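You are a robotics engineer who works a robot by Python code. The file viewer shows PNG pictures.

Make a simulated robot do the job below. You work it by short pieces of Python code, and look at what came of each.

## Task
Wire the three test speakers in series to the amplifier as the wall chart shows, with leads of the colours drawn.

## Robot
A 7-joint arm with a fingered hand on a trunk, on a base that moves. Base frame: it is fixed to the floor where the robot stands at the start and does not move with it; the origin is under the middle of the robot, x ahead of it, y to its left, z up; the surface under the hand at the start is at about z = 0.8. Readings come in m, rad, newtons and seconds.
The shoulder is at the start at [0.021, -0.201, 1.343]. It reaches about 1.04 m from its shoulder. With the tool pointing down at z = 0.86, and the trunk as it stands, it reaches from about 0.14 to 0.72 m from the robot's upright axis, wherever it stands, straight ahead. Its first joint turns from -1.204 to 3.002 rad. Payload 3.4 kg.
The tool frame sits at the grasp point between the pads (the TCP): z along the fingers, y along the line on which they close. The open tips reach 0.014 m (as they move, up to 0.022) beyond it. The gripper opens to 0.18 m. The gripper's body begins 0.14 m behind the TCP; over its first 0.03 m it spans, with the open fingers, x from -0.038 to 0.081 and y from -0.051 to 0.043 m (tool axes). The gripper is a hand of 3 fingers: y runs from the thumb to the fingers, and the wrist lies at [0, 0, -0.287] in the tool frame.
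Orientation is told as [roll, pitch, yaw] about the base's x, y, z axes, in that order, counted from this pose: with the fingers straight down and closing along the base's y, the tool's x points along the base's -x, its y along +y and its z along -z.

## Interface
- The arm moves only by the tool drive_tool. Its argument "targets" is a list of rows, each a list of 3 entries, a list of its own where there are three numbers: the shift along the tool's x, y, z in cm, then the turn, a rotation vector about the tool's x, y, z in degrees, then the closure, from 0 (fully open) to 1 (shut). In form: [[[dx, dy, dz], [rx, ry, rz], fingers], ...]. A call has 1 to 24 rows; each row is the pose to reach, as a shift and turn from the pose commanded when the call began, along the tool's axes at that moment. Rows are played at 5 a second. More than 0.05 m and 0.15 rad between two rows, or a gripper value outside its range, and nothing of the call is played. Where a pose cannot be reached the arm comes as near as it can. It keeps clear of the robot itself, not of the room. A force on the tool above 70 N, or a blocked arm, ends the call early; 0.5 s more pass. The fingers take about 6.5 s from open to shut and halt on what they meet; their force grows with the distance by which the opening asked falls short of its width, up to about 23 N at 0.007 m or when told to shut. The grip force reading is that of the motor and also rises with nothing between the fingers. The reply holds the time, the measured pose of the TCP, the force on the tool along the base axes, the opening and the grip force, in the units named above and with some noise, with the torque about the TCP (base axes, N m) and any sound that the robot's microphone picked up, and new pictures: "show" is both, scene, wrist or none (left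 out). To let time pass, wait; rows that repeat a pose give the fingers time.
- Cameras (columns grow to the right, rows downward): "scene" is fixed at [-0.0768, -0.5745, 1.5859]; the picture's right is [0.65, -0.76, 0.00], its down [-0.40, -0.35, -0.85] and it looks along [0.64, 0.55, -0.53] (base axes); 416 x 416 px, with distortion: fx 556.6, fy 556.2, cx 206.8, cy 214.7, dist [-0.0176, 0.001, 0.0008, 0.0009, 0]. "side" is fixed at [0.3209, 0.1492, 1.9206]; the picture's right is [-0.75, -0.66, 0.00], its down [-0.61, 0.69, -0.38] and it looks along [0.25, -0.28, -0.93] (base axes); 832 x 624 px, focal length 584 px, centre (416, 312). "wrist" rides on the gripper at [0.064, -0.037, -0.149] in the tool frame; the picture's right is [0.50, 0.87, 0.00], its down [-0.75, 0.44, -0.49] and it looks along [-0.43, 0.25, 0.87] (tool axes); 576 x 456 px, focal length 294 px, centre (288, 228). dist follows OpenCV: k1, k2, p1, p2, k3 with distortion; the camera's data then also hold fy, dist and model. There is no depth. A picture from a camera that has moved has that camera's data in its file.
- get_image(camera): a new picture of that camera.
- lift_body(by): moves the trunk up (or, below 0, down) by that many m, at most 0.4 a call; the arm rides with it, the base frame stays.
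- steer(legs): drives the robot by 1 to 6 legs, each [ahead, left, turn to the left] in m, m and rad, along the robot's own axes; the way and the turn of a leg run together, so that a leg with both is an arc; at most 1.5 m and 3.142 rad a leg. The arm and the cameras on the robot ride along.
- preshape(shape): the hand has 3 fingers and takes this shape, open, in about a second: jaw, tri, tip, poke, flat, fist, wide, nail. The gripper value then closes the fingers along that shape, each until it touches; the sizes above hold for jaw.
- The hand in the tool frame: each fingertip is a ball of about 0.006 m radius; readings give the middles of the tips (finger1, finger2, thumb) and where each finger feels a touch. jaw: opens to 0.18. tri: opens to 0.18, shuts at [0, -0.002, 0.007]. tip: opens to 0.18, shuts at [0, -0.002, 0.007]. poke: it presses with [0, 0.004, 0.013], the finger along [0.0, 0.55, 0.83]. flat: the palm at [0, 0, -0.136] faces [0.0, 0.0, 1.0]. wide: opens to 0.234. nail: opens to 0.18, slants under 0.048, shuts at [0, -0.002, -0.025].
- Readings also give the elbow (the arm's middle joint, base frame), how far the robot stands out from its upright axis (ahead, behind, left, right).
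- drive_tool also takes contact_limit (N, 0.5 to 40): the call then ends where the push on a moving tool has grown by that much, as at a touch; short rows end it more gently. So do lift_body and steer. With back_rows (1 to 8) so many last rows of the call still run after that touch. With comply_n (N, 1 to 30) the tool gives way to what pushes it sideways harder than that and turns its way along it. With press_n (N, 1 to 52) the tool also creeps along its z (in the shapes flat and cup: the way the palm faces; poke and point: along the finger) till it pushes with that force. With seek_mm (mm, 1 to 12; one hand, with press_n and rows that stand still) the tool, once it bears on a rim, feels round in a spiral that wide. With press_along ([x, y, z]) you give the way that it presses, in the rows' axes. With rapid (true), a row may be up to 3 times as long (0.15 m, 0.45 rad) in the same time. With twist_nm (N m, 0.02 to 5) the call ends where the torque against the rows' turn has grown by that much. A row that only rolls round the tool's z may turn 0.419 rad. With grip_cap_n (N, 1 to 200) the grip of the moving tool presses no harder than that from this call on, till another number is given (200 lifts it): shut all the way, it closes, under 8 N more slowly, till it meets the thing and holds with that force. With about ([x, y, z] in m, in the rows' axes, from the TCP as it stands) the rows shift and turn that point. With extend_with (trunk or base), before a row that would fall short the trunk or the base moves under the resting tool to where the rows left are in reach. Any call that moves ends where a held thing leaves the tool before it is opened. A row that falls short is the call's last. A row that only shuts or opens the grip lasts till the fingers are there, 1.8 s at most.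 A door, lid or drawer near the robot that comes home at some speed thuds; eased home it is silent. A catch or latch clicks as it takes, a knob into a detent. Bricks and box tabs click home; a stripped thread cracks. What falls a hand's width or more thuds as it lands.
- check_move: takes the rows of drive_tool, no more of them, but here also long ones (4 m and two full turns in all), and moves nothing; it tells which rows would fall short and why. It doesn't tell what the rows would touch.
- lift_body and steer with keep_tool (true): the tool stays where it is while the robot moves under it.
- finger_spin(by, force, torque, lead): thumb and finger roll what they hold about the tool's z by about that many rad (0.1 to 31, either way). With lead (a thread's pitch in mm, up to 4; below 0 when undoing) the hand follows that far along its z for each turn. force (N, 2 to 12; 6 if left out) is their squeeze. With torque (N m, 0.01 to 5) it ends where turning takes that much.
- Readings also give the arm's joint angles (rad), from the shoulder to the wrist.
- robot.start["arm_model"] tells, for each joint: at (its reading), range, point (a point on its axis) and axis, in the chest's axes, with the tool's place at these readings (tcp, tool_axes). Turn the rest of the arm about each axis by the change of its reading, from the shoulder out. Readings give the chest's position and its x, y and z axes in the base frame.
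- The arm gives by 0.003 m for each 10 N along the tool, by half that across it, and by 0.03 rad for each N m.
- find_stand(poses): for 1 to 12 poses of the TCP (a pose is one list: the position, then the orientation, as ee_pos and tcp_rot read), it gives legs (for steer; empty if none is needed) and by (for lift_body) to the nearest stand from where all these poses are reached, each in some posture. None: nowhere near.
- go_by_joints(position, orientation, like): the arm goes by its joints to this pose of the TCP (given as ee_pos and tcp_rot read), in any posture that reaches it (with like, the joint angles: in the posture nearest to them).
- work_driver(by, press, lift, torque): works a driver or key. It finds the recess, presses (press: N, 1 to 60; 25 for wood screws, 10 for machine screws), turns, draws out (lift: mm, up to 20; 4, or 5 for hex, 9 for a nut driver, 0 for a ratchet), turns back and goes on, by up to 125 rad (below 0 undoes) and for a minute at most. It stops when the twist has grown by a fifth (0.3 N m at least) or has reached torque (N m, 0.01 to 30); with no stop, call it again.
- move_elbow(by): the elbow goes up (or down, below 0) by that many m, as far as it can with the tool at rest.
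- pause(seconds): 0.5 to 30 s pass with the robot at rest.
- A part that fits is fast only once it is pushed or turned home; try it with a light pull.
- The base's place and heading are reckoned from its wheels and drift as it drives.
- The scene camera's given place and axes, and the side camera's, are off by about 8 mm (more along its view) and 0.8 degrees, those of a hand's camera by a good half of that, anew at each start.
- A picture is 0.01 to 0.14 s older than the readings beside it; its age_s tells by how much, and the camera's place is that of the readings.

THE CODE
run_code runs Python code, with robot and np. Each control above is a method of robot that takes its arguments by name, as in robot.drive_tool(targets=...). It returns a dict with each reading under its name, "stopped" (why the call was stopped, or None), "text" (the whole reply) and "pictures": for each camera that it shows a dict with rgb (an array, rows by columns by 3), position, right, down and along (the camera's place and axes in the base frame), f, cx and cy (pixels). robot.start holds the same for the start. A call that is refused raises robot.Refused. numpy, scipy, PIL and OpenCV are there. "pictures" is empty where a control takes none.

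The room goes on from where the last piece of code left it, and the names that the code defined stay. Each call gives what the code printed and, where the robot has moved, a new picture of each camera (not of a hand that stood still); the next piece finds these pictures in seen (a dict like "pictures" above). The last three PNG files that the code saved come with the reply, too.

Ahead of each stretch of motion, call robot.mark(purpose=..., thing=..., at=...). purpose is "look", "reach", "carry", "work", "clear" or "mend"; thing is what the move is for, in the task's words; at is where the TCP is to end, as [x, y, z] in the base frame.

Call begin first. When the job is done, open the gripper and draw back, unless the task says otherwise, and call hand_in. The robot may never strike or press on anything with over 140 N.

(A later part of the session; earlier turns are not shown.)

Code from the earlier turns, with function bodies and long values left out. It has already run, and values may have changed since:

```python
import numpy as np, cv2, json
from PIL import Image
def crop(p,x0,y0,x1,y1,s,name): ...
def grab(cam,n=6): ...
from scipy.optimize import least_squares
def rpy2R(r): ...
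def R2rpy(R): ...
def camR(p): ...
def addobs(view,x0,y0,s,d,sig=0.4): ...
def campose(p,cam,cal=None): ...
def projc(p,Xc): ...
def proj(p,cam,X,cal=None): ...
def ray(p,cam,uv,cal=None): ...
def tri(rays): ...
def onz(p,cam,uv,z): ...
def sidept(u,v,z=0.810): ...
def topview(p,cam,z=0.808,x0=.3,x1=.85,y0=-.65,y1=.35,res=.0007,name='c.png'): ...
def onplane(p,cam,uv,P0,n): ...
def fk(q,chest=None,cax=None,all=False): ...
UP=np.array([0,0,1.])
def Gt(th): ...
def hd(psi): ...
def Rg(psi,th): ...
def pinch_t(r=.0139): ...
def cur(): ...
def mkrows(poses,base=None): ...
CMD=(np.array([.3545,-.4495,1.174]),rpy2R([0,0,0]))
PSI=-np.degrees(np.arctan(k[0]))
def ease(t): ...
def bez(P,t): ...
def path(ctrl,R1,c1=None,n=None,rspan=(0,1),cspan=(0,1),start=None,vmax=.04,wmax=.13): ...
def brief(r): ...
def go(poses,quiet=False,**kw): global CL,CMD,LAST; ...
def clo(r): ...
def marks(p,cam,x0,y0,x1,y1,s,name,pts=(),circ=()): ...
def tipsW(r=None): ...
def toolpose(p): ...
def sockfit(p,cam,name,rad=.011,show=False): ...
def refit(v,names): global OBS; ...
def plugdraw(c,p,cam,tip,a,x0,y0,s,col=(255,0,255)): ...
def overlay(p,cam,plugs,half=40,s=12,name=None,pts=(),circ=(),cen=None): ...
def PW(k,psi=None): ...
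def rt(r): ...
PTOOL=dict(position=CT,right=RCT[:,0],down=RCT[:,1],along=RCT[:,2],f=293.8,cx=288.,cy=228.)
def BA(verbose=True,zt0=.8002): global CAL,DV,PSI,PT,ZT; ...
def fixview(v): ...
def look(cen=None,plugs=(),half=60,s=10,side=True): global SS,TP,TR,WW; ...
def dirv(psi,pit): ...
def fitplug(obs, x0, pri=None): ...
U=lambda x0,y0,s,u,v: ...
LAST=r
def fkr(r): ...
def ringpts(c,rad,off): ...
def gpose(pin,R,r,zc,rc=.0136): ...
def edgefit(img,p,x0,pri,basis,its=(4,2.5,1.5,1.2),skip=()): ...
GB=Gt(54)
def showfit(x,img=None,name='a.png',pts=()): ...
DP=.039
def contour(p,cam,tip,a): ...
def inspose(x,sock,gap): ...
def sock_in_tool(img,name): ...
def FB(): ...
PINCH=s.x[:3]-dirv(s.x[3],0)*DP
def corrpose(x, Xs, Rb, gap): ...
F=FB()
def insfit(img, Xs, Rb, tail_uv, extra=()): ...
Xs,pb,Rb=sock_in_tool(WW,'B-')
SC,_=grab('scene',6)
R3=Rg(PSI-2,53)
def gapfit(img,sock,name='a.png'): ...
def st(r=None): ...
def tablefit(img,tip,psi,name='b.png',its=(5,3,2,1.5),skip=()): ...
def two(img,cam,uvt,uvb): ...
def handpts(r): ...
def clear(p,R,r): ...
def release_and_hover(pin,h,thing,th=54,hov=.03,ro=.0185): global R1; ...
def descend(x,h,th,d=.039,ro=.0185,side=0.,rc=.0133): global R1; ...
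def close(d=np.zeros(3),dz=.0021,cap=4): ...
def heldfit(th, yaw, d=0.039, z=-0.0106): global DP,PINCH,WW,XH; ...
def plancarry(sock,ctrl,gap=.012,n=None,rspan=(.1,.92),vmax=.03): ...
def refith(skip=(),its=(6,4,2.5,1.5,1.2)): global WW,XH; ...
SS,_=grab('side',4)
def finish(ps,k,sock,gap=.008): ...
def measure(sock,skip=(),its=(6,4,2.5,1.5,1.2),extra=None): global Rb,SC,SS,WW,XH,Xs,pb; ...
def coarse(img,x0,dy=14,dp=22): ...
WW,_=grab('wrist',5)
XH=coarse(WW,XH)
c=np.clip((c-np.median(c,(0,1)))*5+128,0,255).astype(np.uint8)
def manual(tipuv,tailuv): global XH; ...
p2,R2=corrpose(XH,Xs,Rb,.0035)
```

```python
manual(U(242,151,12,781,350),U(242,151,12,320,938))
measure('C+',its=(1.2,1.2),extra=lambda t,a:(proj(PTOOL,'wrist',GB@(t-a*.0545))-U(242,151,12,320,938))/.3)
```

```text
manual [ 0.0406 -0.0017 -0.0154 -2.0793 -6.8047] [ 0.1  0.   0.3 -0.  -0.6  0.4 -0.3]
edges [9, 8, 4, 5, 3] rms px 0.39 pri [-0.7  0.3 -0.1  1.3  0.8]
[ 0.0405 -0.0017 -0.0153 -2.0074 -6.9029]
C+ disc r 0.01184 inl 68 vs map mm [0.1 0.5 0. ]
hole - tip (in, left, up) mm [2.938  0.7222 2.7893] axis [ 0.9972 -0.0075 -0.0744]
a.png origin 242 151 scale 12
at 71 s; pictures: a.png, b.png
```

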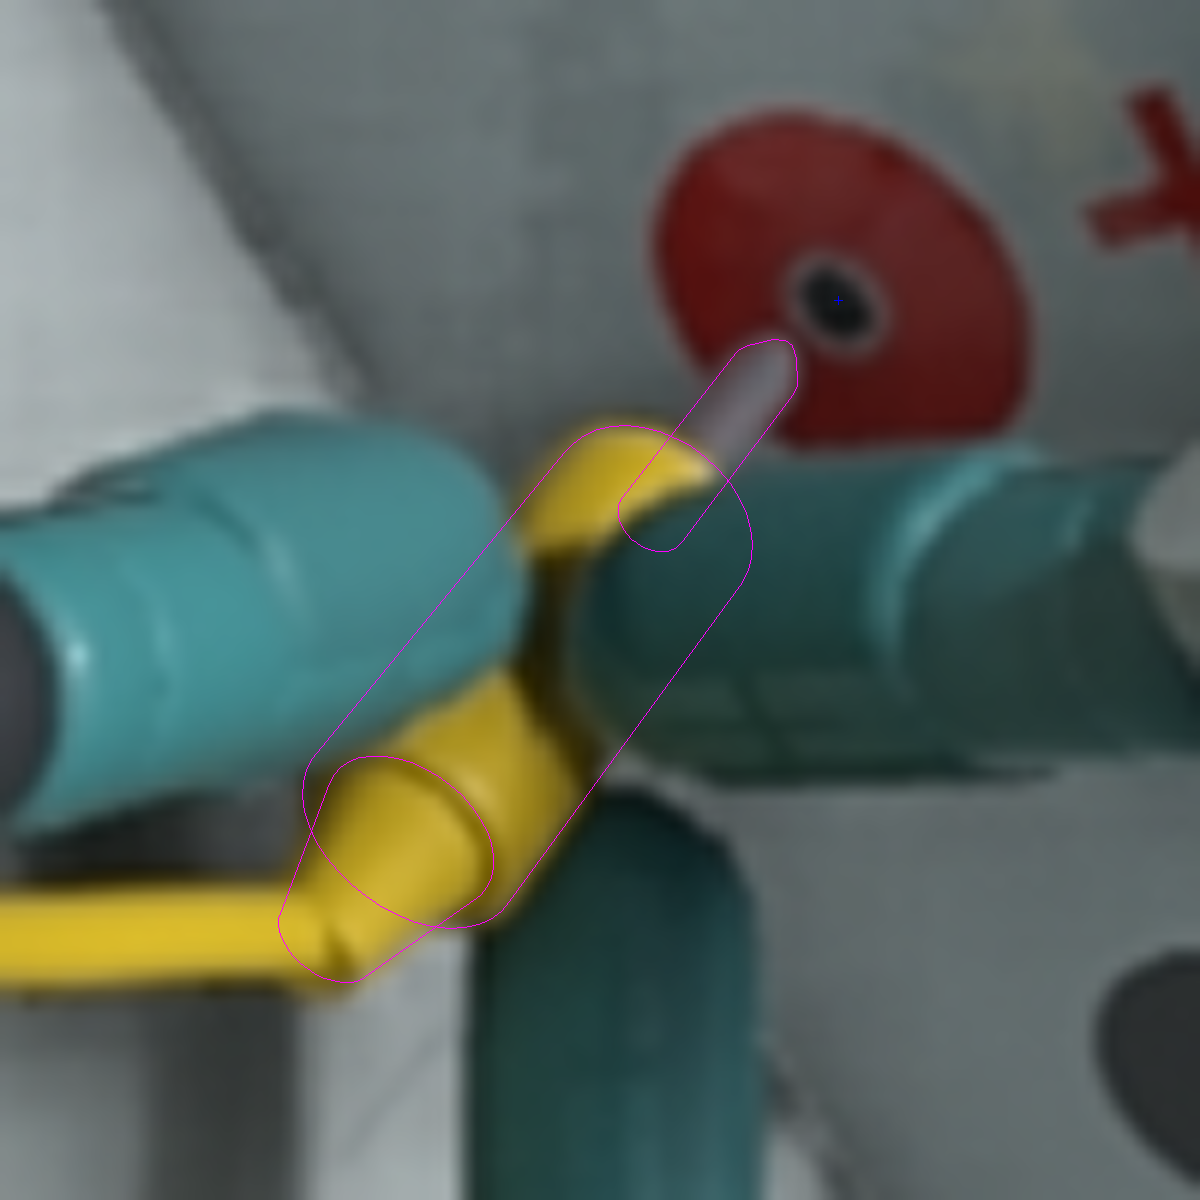

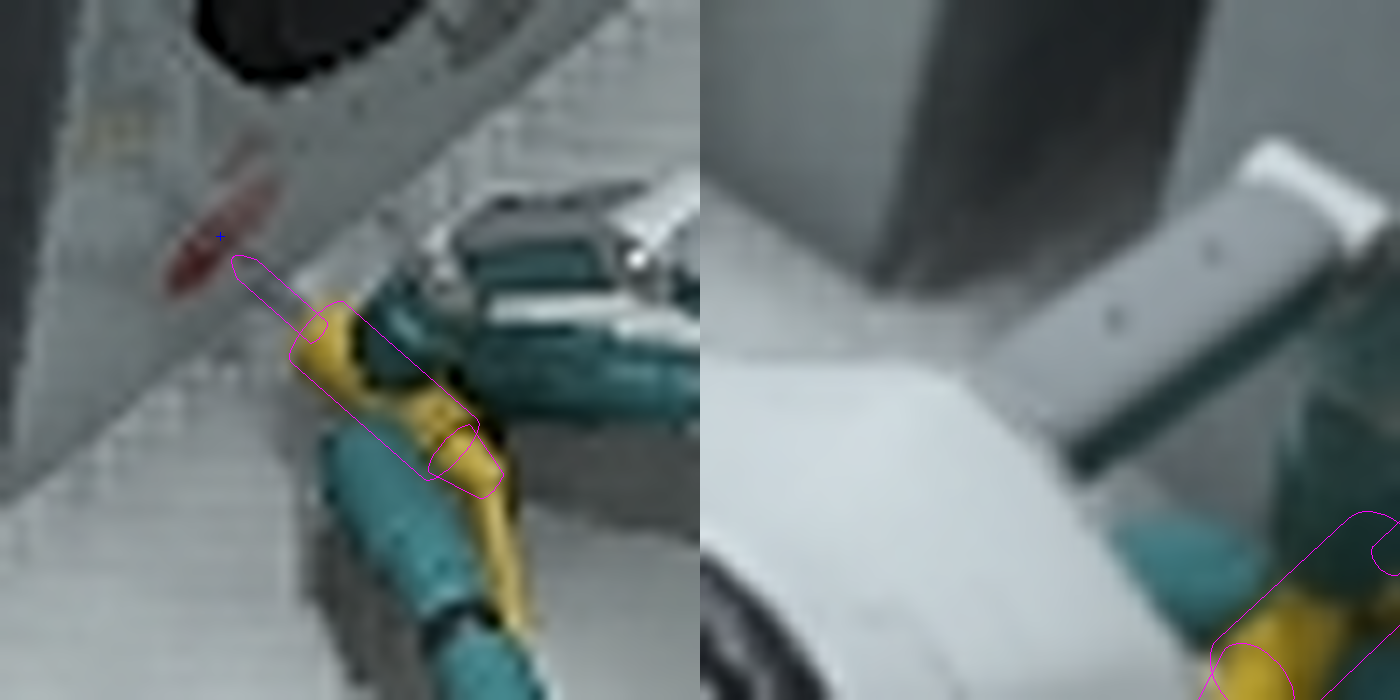

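```python
def start_pin(off,axis,depth=.0075,lim=3.5):
    p0=CMD[0].copy(); R=CMD[1]; off=np.array(off)/1000; rows=[]
    ds=[min(-.0018,-off[0]+.0008),-.0012,0,.0013,.0027,.0042,.0058,depth]
    for d in ds:
        w=np.clip((d-.0013)/.004,0,1)*.75
        rows.append((p0+F@np.array([off[0]+d,off[1]+w*axis[0]*.035,off[2]+w*axis[1]*.035]),R,1))
    r=go(rows,contact_limit=lim); st(); return r
r=start_pin([2.9,.6,2.9],[-.0075,-.074]); measure('C+',skip=(4,),its=(4,2.5,1.5,1.2))
```

```text
{'stopped': None, 'clock': 72.8, 'ee_pos': [0.5935, -0.4077, 0.8524], 'tcp_rot': [0.648, 0.811, -2.423], 'contact_force': [-1.3, 1.3, 1.0], 'torque': [0.04, 0.03, -0.01], 'gripper_width': 0.0103, 'gripper_force': 2.9, 'fingertips': [[0.0047, 0.0017, 0.005], [-0.008, 0.0057, 0.0059], [0.0002, -0.009, 0.0065]], 'touch': [None, [-0.0091, 0.0017, 0.0121], [-0.0034, -0.0063, 0.0078]], 'joint angles': [0.007, 1.051, -0.7, 1.775, -0.365, -0.59, 2.59], 'elbow': [0.0465, -0.5254, 1.1346], "joints allow a turn about the tool's z of": [2.793, -6.283], 'robot x, y, heading': [-0.0005, 0.0007, 0.0]}
meas-cmd mm [-0.4563  0.3473  1.5804] deg [ 0.1846 -0.0366 -0.2174]
force (in,left,up) [-1.4  1.1  1. ] stopped None {}
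edges [12, 0, 3, 2, 0] rms px 0.45 pri [-0.2  0.3 -0.1]
[  0.0399  -0.0036  -0.0206  -4.9783 -14.5757]
C+ disc r 0.01174 inl 57 vs map mm [ 0.   0.3 -0.6]
hole - tip (in, left, up) mm [-7.2985  2.0021  5.5237] axis [ 0.9767 -0.0561 -0.207 ]
a.png origin 242 151 scale 12
at 73 s; pictures: scene, wrist, side, a.png, b.png
```

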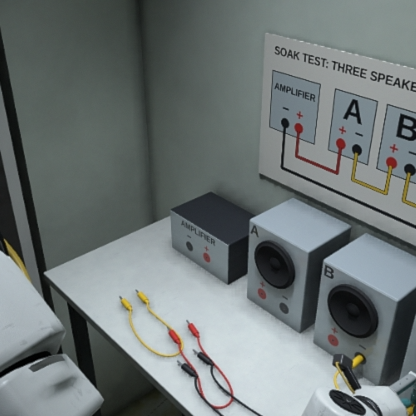

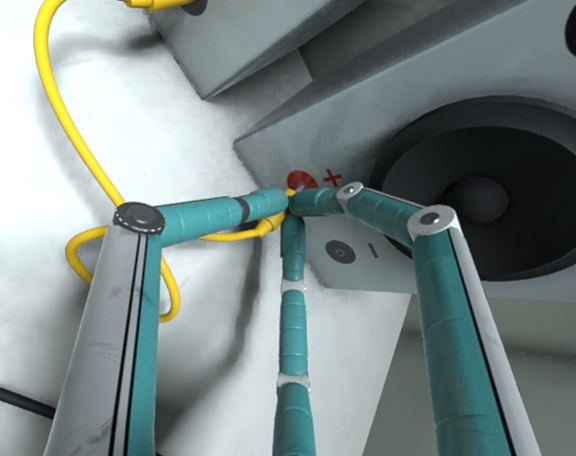

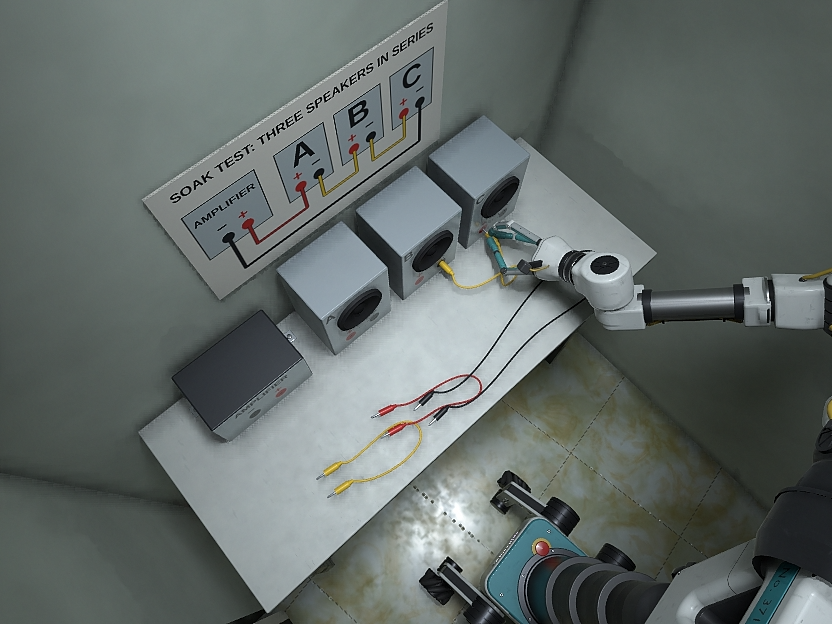

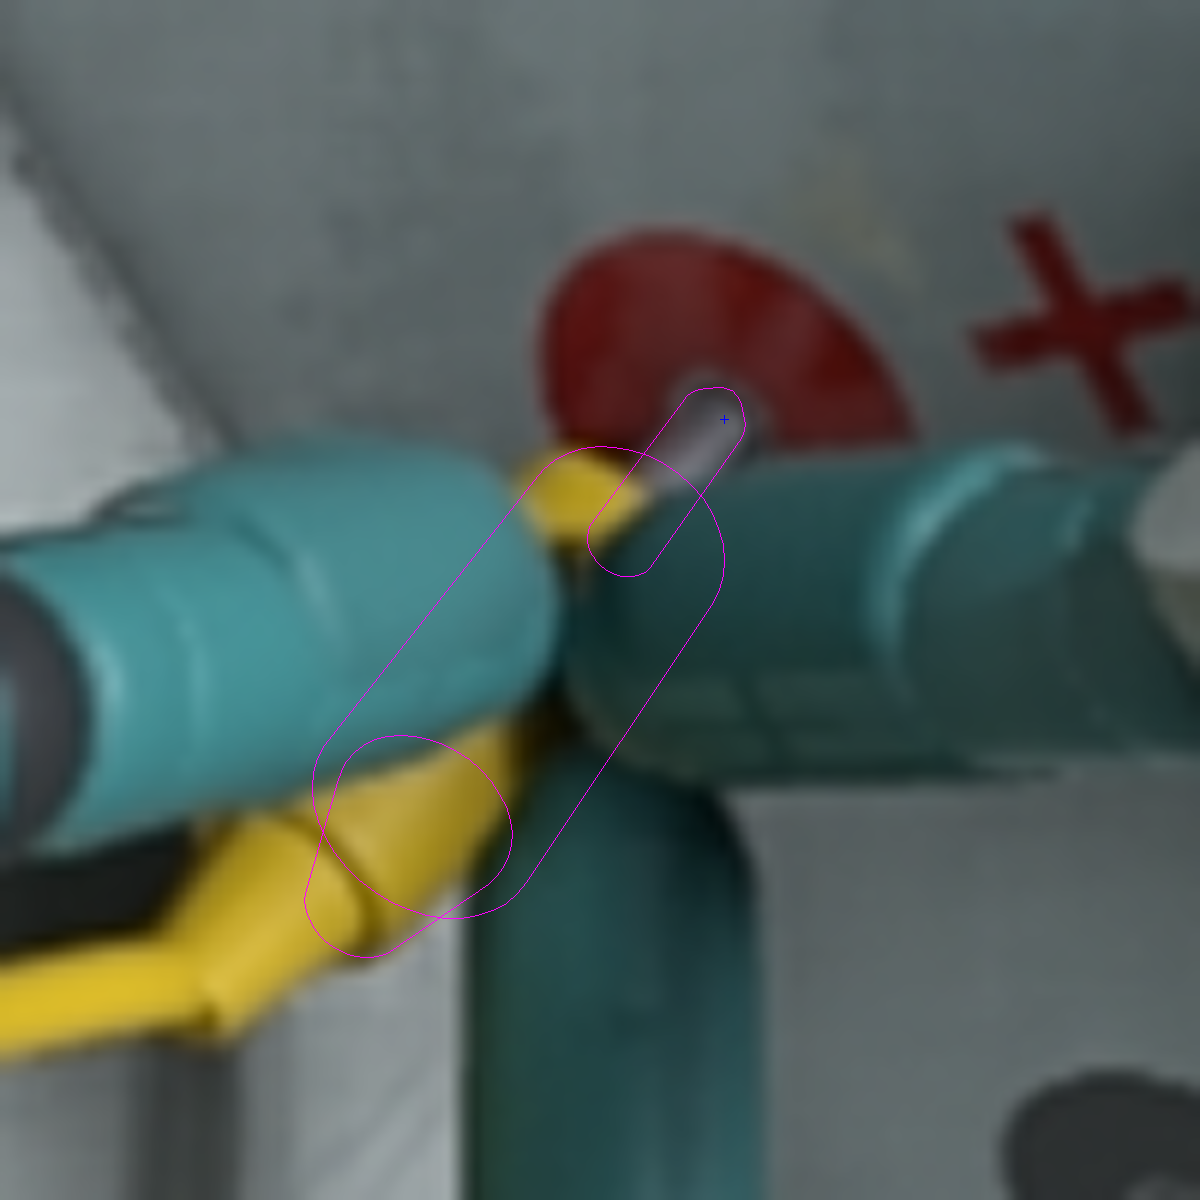

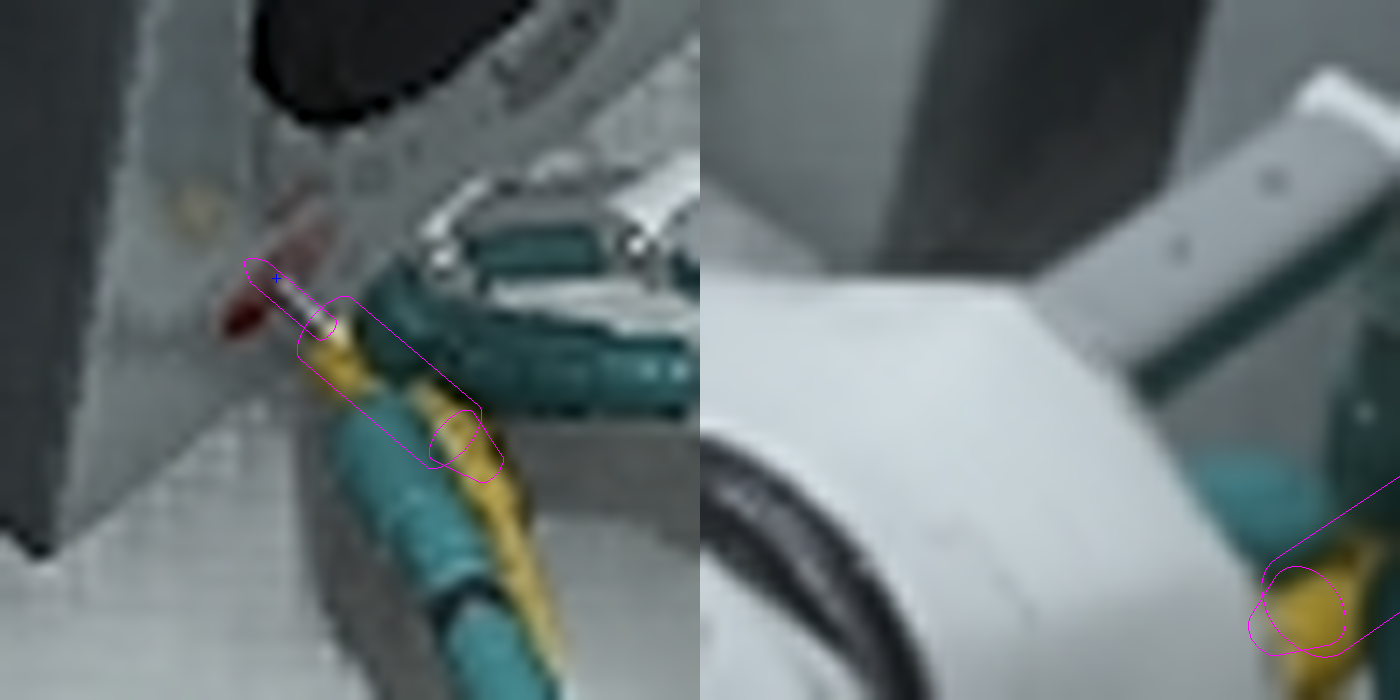

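```python
def origin(p,cam,X,half):
    cu=proj(p,cam,X); H,Wd=p['rgb'].shape[:2]; return int(np.clip(cu[0]-half,0,Wd-2*half)),int(np.clip(cu[1]-half,0,H-2*half))
def insshow(sock,tip,a):
    u=Rb.T@UP; l=np.cross(u,a); l/=np.linalg.norm(l); B=np.stack([a,l,np.cross(a,l)],1)
    print('tips on plug',((np.array(LAST['fingertips'])-tip)@B*1000).round(1).tolist())
    p=dict(PTOOL); p['rgb']=WW['rgb']; overlay(p,'wrist',[(tip,a)],half=50,s=12,name='a.png',cen=np.array([0,0,.016]))
    pl=[(pb+Rb@tip,Rb@a)]; c=PT[sock]-F[:,0]*.025
    Image.fromarray(np.hstack([overlay(SS,'side',pl,half=25,s=14,pts=[PT[sock]],cen=c),overlay(SC,'scene',pl,half=25,s=14,pts=[PT[sock]],cen=c)])).save('b.png'); print('b origins',origin(SS,'side',c,25),origin(SC,'scene',c,25))
cen=pb+Rb@GB@(XH[:3]-dirv(*XH[3:])*.025); o1=origin(SS,'side',cen,25); o2=origin(SC,'scene',cen,25)
x,res,tip,a=insfit(WW,Xs,Rb,U(242,151,12,195,990),[('front',U(242,151,12,645,492),1),((SS,'side'),U(*o1,14,503,490),.8),((SC,'scene'),U(*o2,14,1295-700,655),1.5)])
print(x,res); insshow('C+',tip,a)
```

```text
[0.0061 0.6836 5.7614] [ 0.4422 -0.152   0.6146  0.4717 -0.3395  1.4471 -2.0001  2.8344  0.0456  0.3841]
tips on plug [[-31.2, 1.9, 17.2], [-36.0, -8.0, 9.6], [-36.0, 8.8, 9.1]]
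a.png origin 242 151 scale 12
b origins (466, 211) (366, 366)
at 73 s; pictures: a.png, b.png
```

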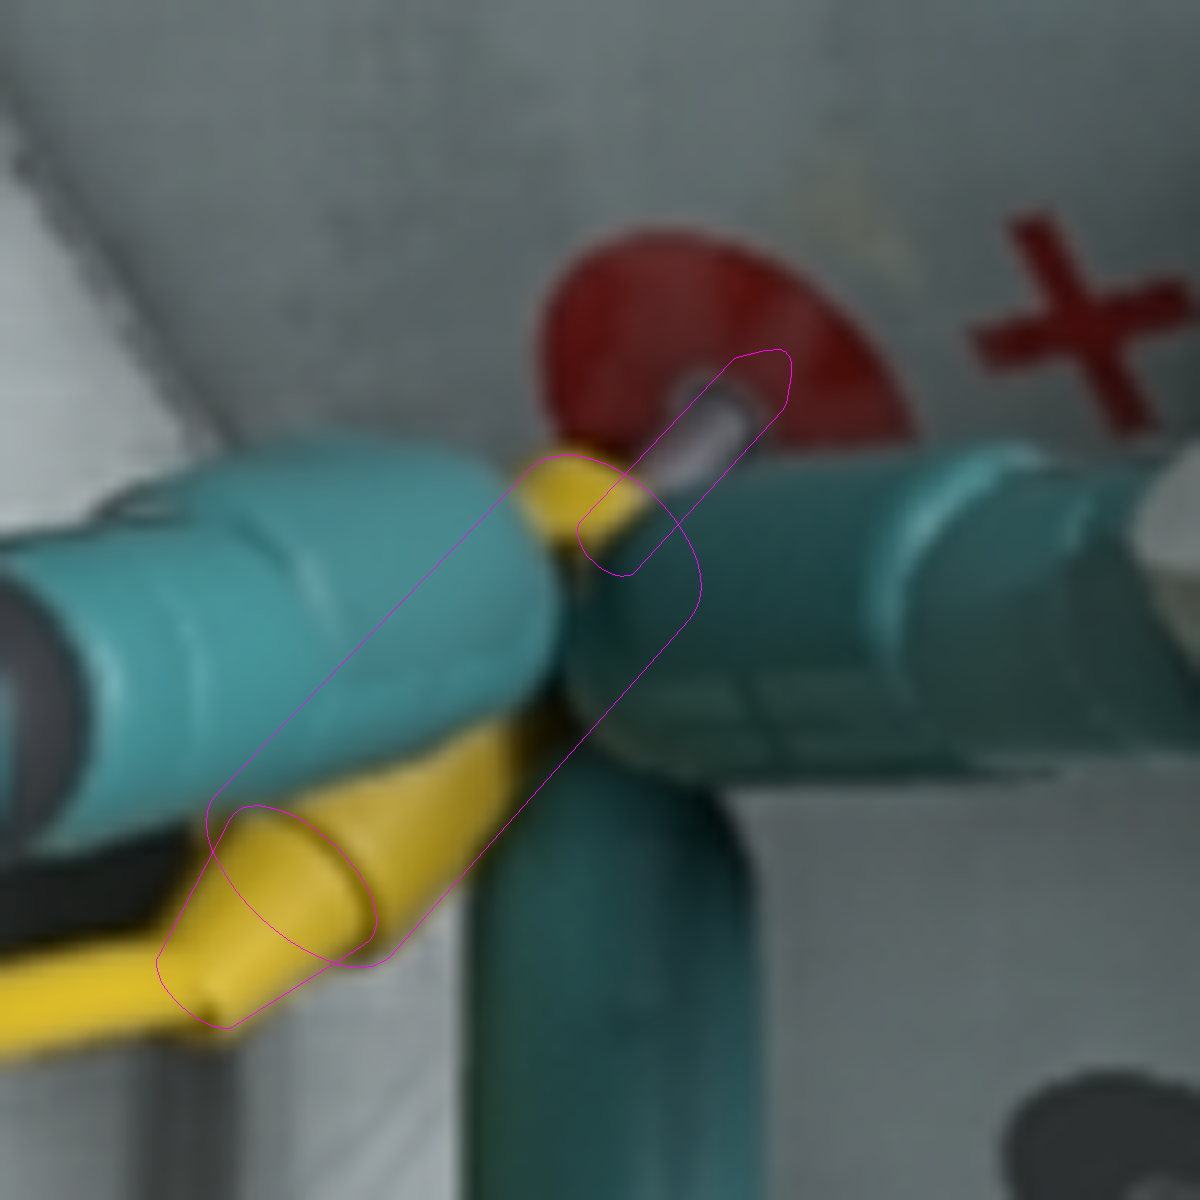

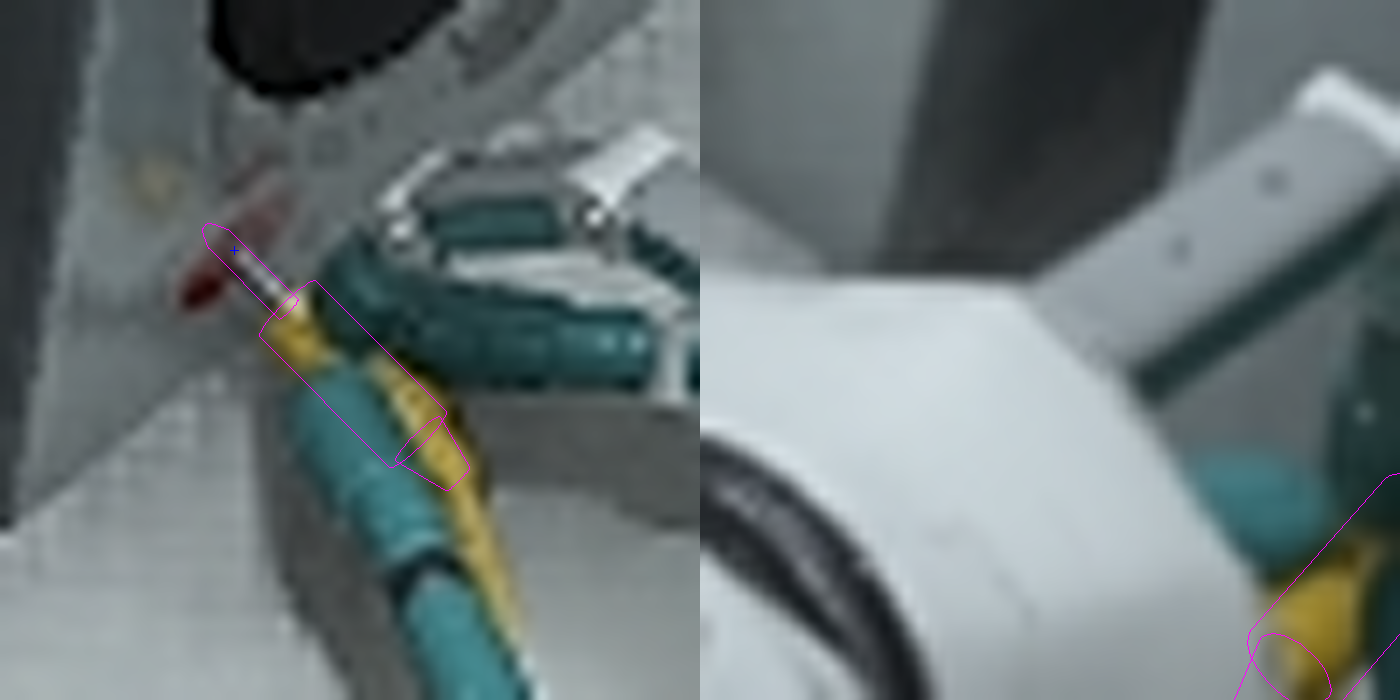

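```python
def to_neck(sock,thing,th=54,droop=.003):
    global R3
    hole=CMD[0]+CMD[1]@Xs; hole=(hole+PT[sock])/2
    R3=Rg(PSI-2,th); p3=hole-F[:,0]*.0443-UP*droop-R3@pinch_t(.011)
    robot.mark(purpose='reach',thing=thing+', its neck, to press it home',at=p3.tolist())
    p0,Ra=CMD[0].copy(),CMD[1]; c=clo(.0158)
    rows=[(p0,Ra,c)]+path([p3],R3,c,n=5,start=(p0,Ra,c))
    r=go(rows,grip_cap_n=5); neckview(sock); return r
def neckview(sock,x=(.0056,0,3.5)):
    global WW,SS,SC,Xs,pb,Rb
    WW,_=grab('wrist',4); SS,_=grab('side',4); SC,_=grab('scene',4); Xs,pb,Rb=sock_in_tool(WW,sock)
    a=Rb.T@F@dirv(x[1],x[2]); insshow(sock,Xs+a*x[0],a)
r=to_neck('C+','yellow plug in speaker C plus',th=56)
```

```text
{'stopped': None, 'clock': 74.7, 'ee_pos': [0.5811, -0.4067, 0.8445], 'tcp_rot': [0.642, 0.803, -2.487], 'contact_force': [1.3, -0.6, -0.1], 'torque': [-0.01, 0.01, -0.04], 'gripper_width': 0.0205, 'gripper_force': 0.0, 'fingertips': [[0.013, 0.0081, 0.0074], [-0.0132, 0.0081, 0.0074], [-0.001, -0.0158, 0.0073]], 'joint angles': [-0.023, 1.023, -0.689, 1.799, -0.382, -0.672, 2.606], 'elbow': [0.0409, -0.5197, 1.1267], "joints allow a turn about the tool's z of": [2.793, -6.283], 'robot x, y, heading': [-0.0005, 0.0007, 0.0]}
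meas-cmd mm [0.4121 0.1434 0.8163] deg [-0.0561 -0.1958  0.1026]
C+ disc r 0.01194 inl 56 vs map mm [-0.1 -0.5 -1.5]
tips on plug [[-36.5, -0.5, 16.9], [-50.7, -13.2, -1.1], [-50.8, 13.6, -2.2]]
a.png origin 242 151 scale 12
b origins (466, 211) (366, 366)
at 75 s; pictures: scene, wrist, side, a.png, b.png
```

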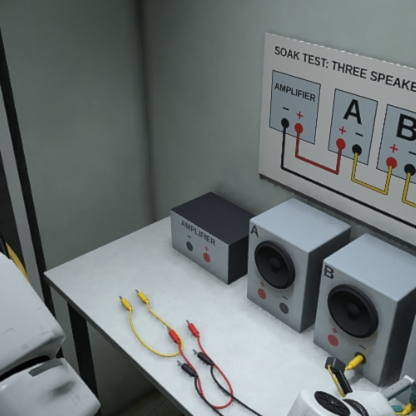

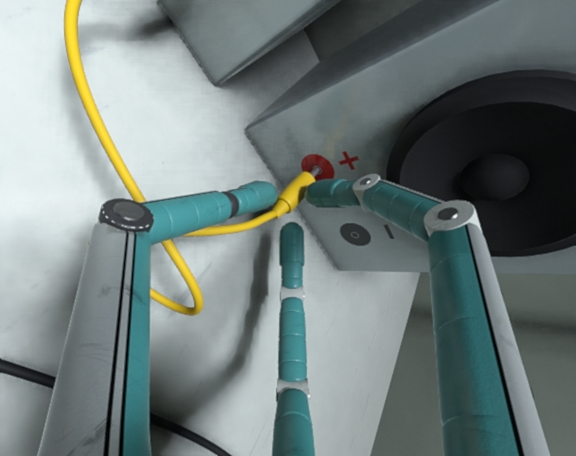

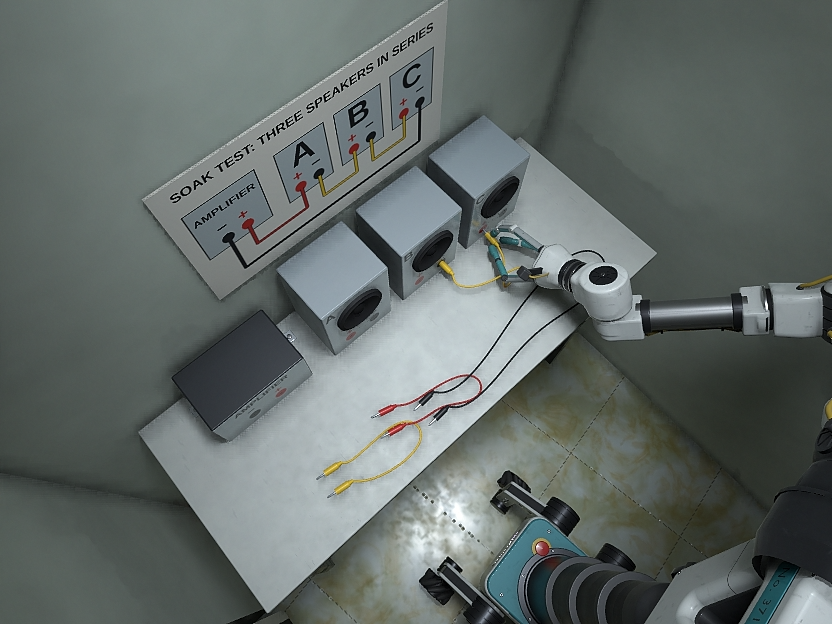

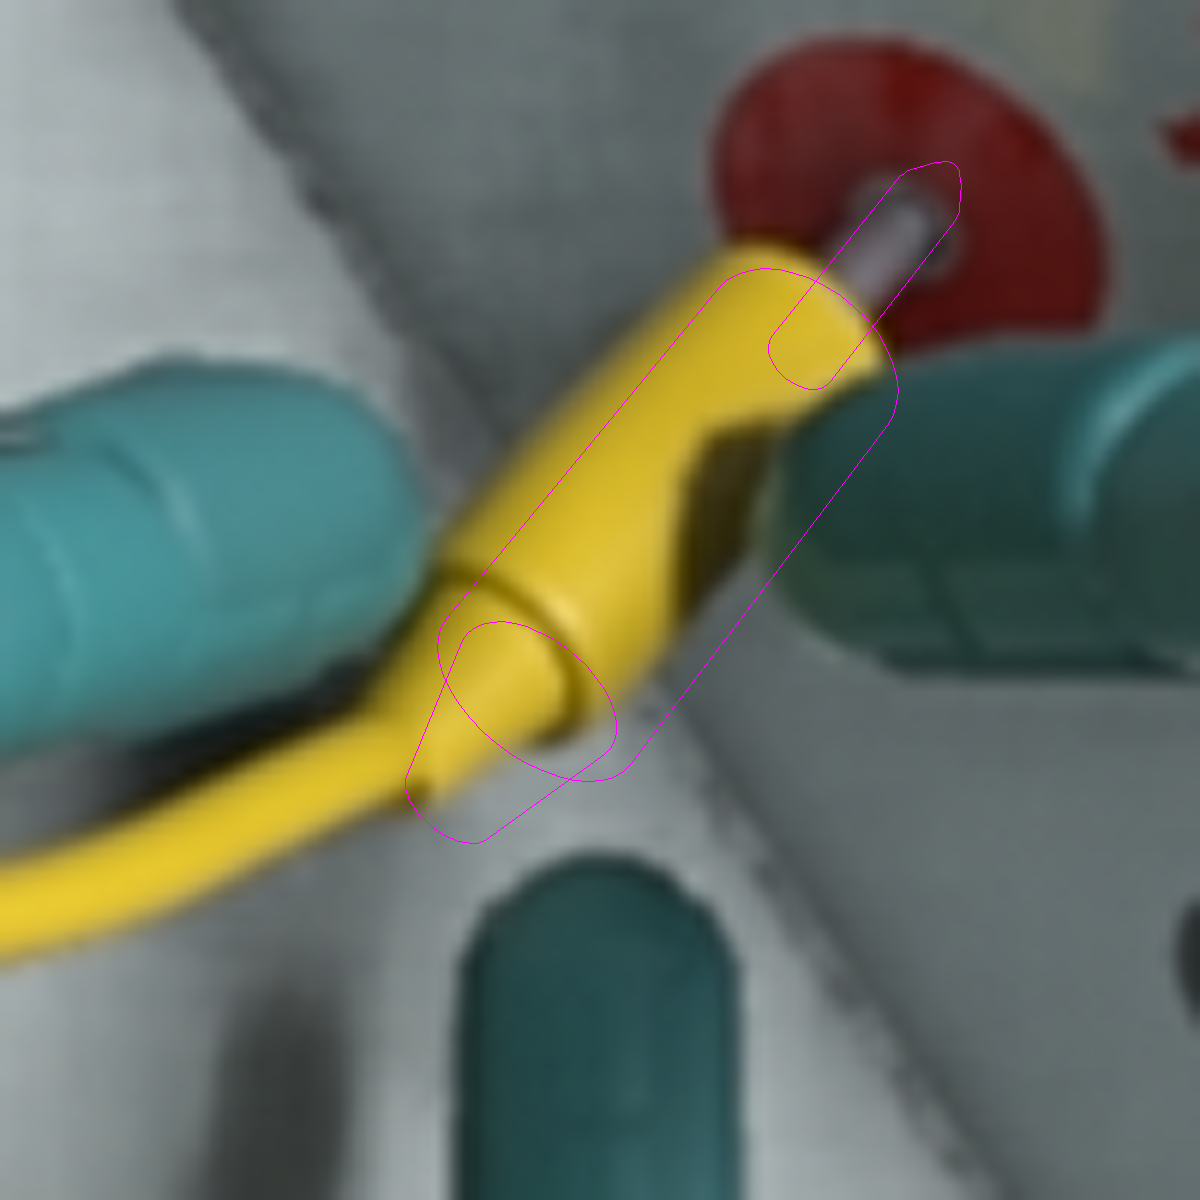

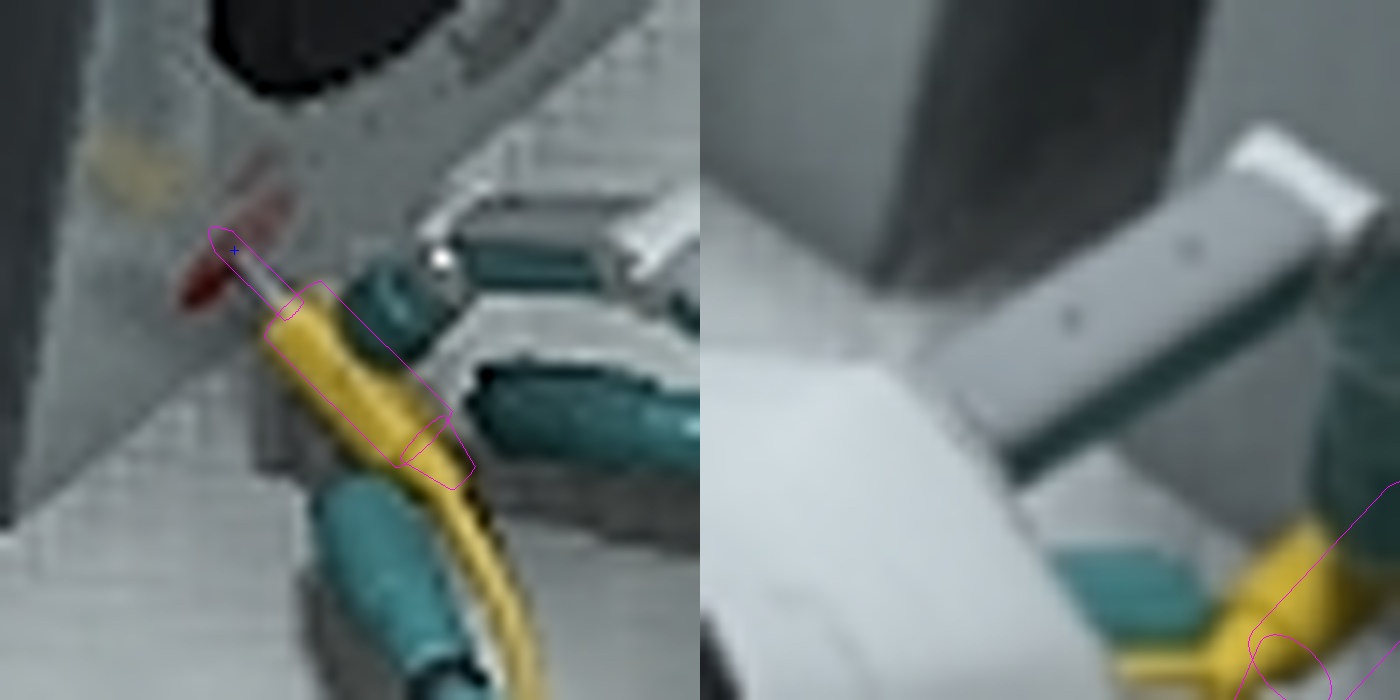

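```python
Xs=onplane(PTOOL,'wrist',U(242,151,12,908,226),Xs,Rb.T@F[:,0])
x,res,tip,a=insfit(WW,Xs,Rb,U(242,151,12,400,755),[('front',U(242,151,12,838,285),1),((SS,'side'),U(466,211,14,450,488),.8),((SC,'scene'),U(366,366,14,1232-700,672),.6)])
print(x,res); insshow('C+',tip,a); print('neck - pinch',F.T@Rb@(tip-a*.0498-pinch_t(.011))*1000,'axis - pinch',F.T@Rb@(Xs-pinch_t(.011))*1000)
```

```text
[ 0.0048 -4.5732  3.2297] [ 0.7096 -0.5649  0.2003  0.9585 -0.2452  0.5708 -1.4508  2.5606 -0.3049  0.2153]
tips on plug [[-35.6, -3.0, 16.5], [-48.7, -16.7, -1.6], [-50.9, 10.0, -2.6]]
a.png origin 242 151 scale 12
b origins (466, 211) (366, 366)
neck - pinch [-1.0288  3.1675 -0.2488] axis - pinch [43.8054 -0.4187  2.2891]
at 75 s; pictures: a.png, b.png
```

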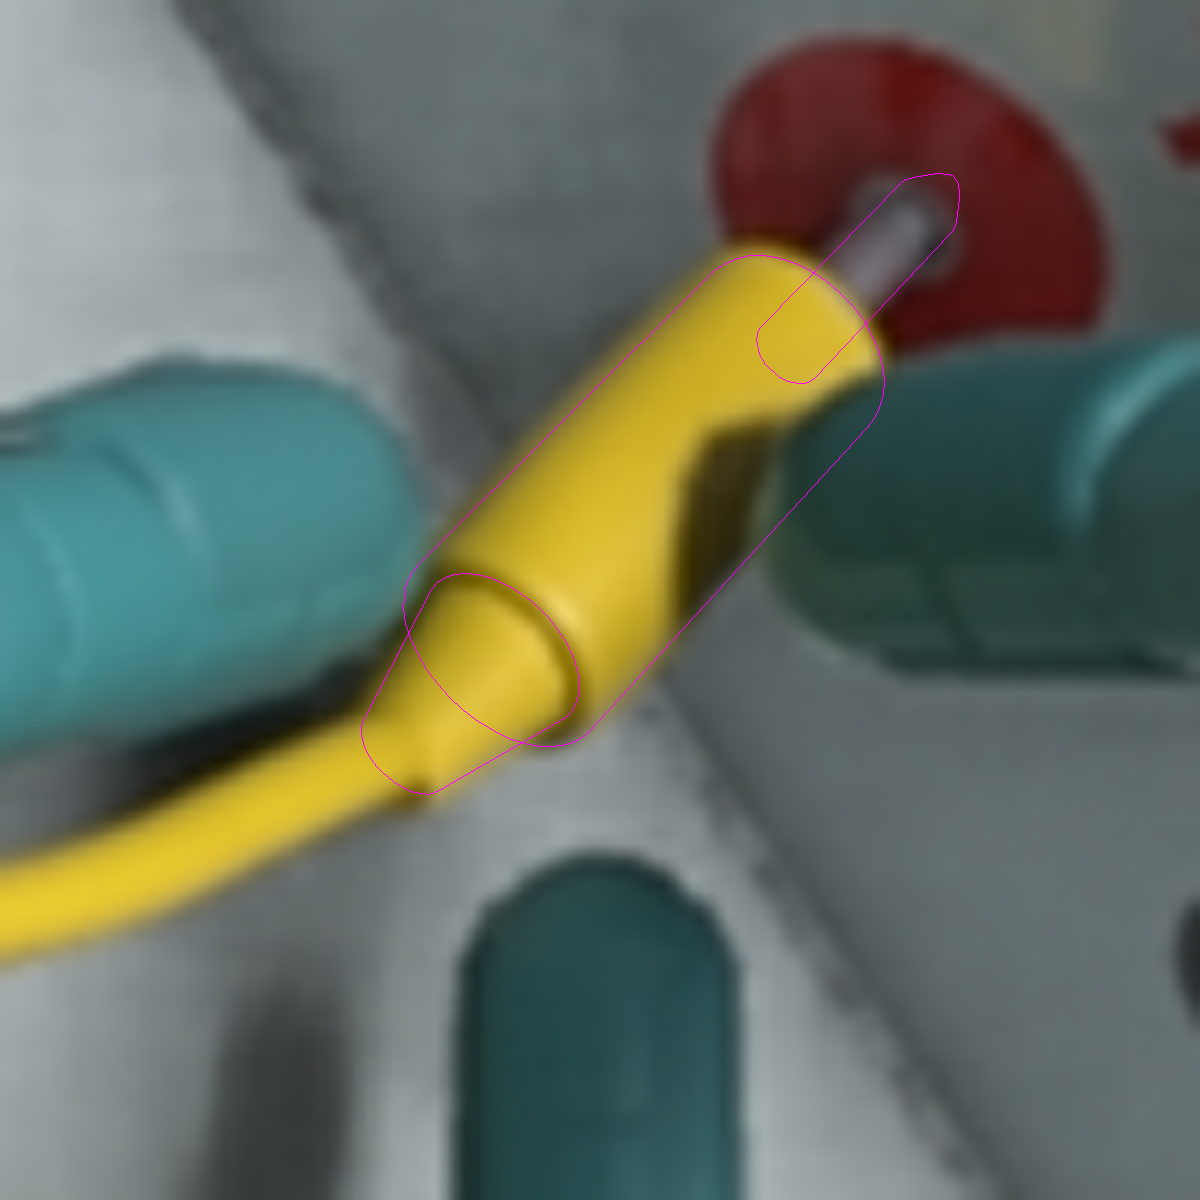

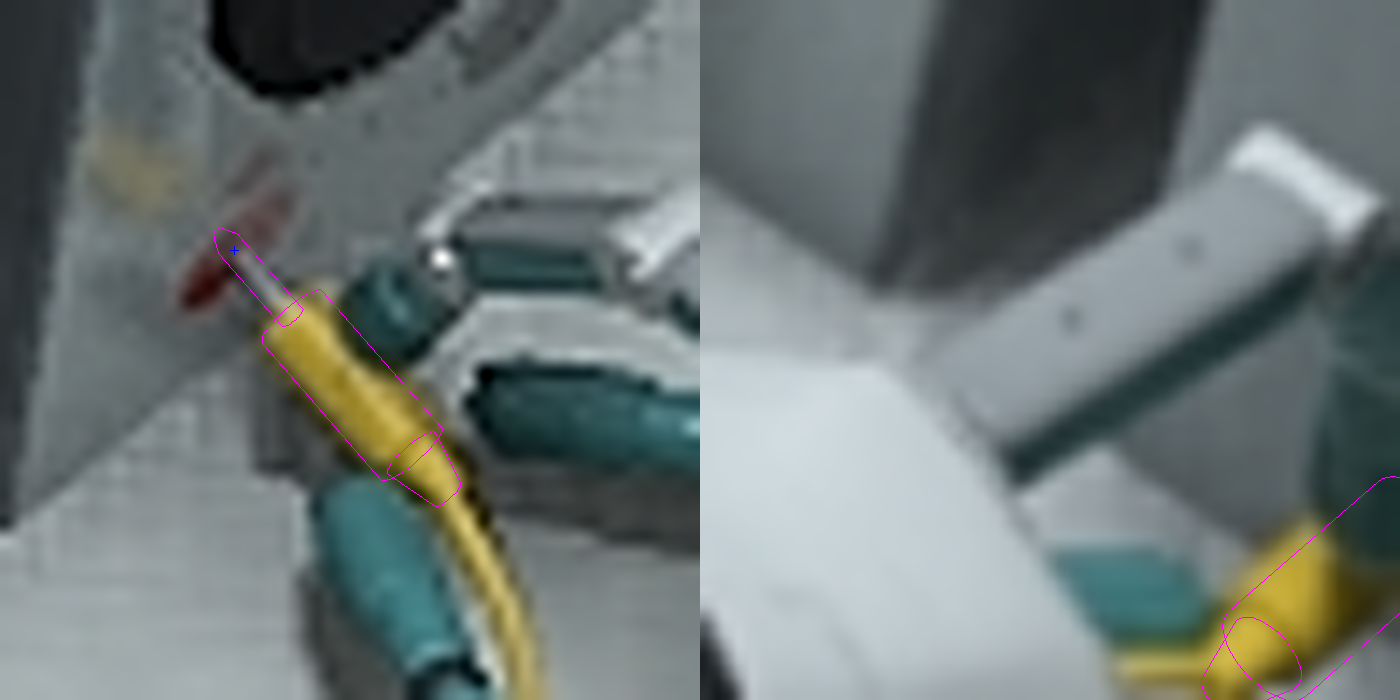

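```python
def neck_close(off):
    p3=CMD[0]+F@np.array(off)/1000
    r=go([(p3,R3,clo(.014))]+[(p3,R3,1)]*3,grip_cap_n=5); st(); return r
r=neck_close([-.8,2.4,-.6]); look()
```

```text
{'stopped': None, 'clock': 76.4, 'ee_pos': [0.5804, -0.4034, 0.8443], 'tcp_rot': [0.643, 0.803, -2.487], 'contact_force': [-0.8, -0.4, 1.2], 'mean force': [-0.86, -0.55, 0.58], 'torque': [0.04, 0.01, -0.04], 'gripper_width': 0.0131, 'gripper_force': 3.4, 'fingertips': [[0.0089, 0.0055, 0.0058], [-0.0071, 0.0047, 0.0056], [0.0002, -0.0133, 0.0071]], 'touch': [[0.008, 0.0027, 0.0111], [-0.003, 0.0019, 0.0083], [-0.0006, -0.008, 0.006]], 'joint angles': [-0.026, 1.019, -0.689, 1.805, -0.387, -0.681, 2.606], 'elbow': [0.0388, -0.5193, 1.1238], "joints allow a turn about the tool's z of": [2.793, -6.283], 'robot x, y, heading': [-0.0005, 0.0007, 0.0]}
meas-cmd mm [0.2275 0.9666 1.2163] deg [-0.0878 -0.22    0.0614]
force (in,left,up) [-0.8 -0.6  0.6] stopped None {}
tcp [ 0.5822 -0.4054  0.8443] radii [0.0105 0.0085 0.0133] tips z [0.8498 0.8381 0.835 ]
a.png origin 232 144 scale 10
b.png origin 459 205 scale 12
at 76 s; pictures: scene, wrist, side, a.png, b.png
```

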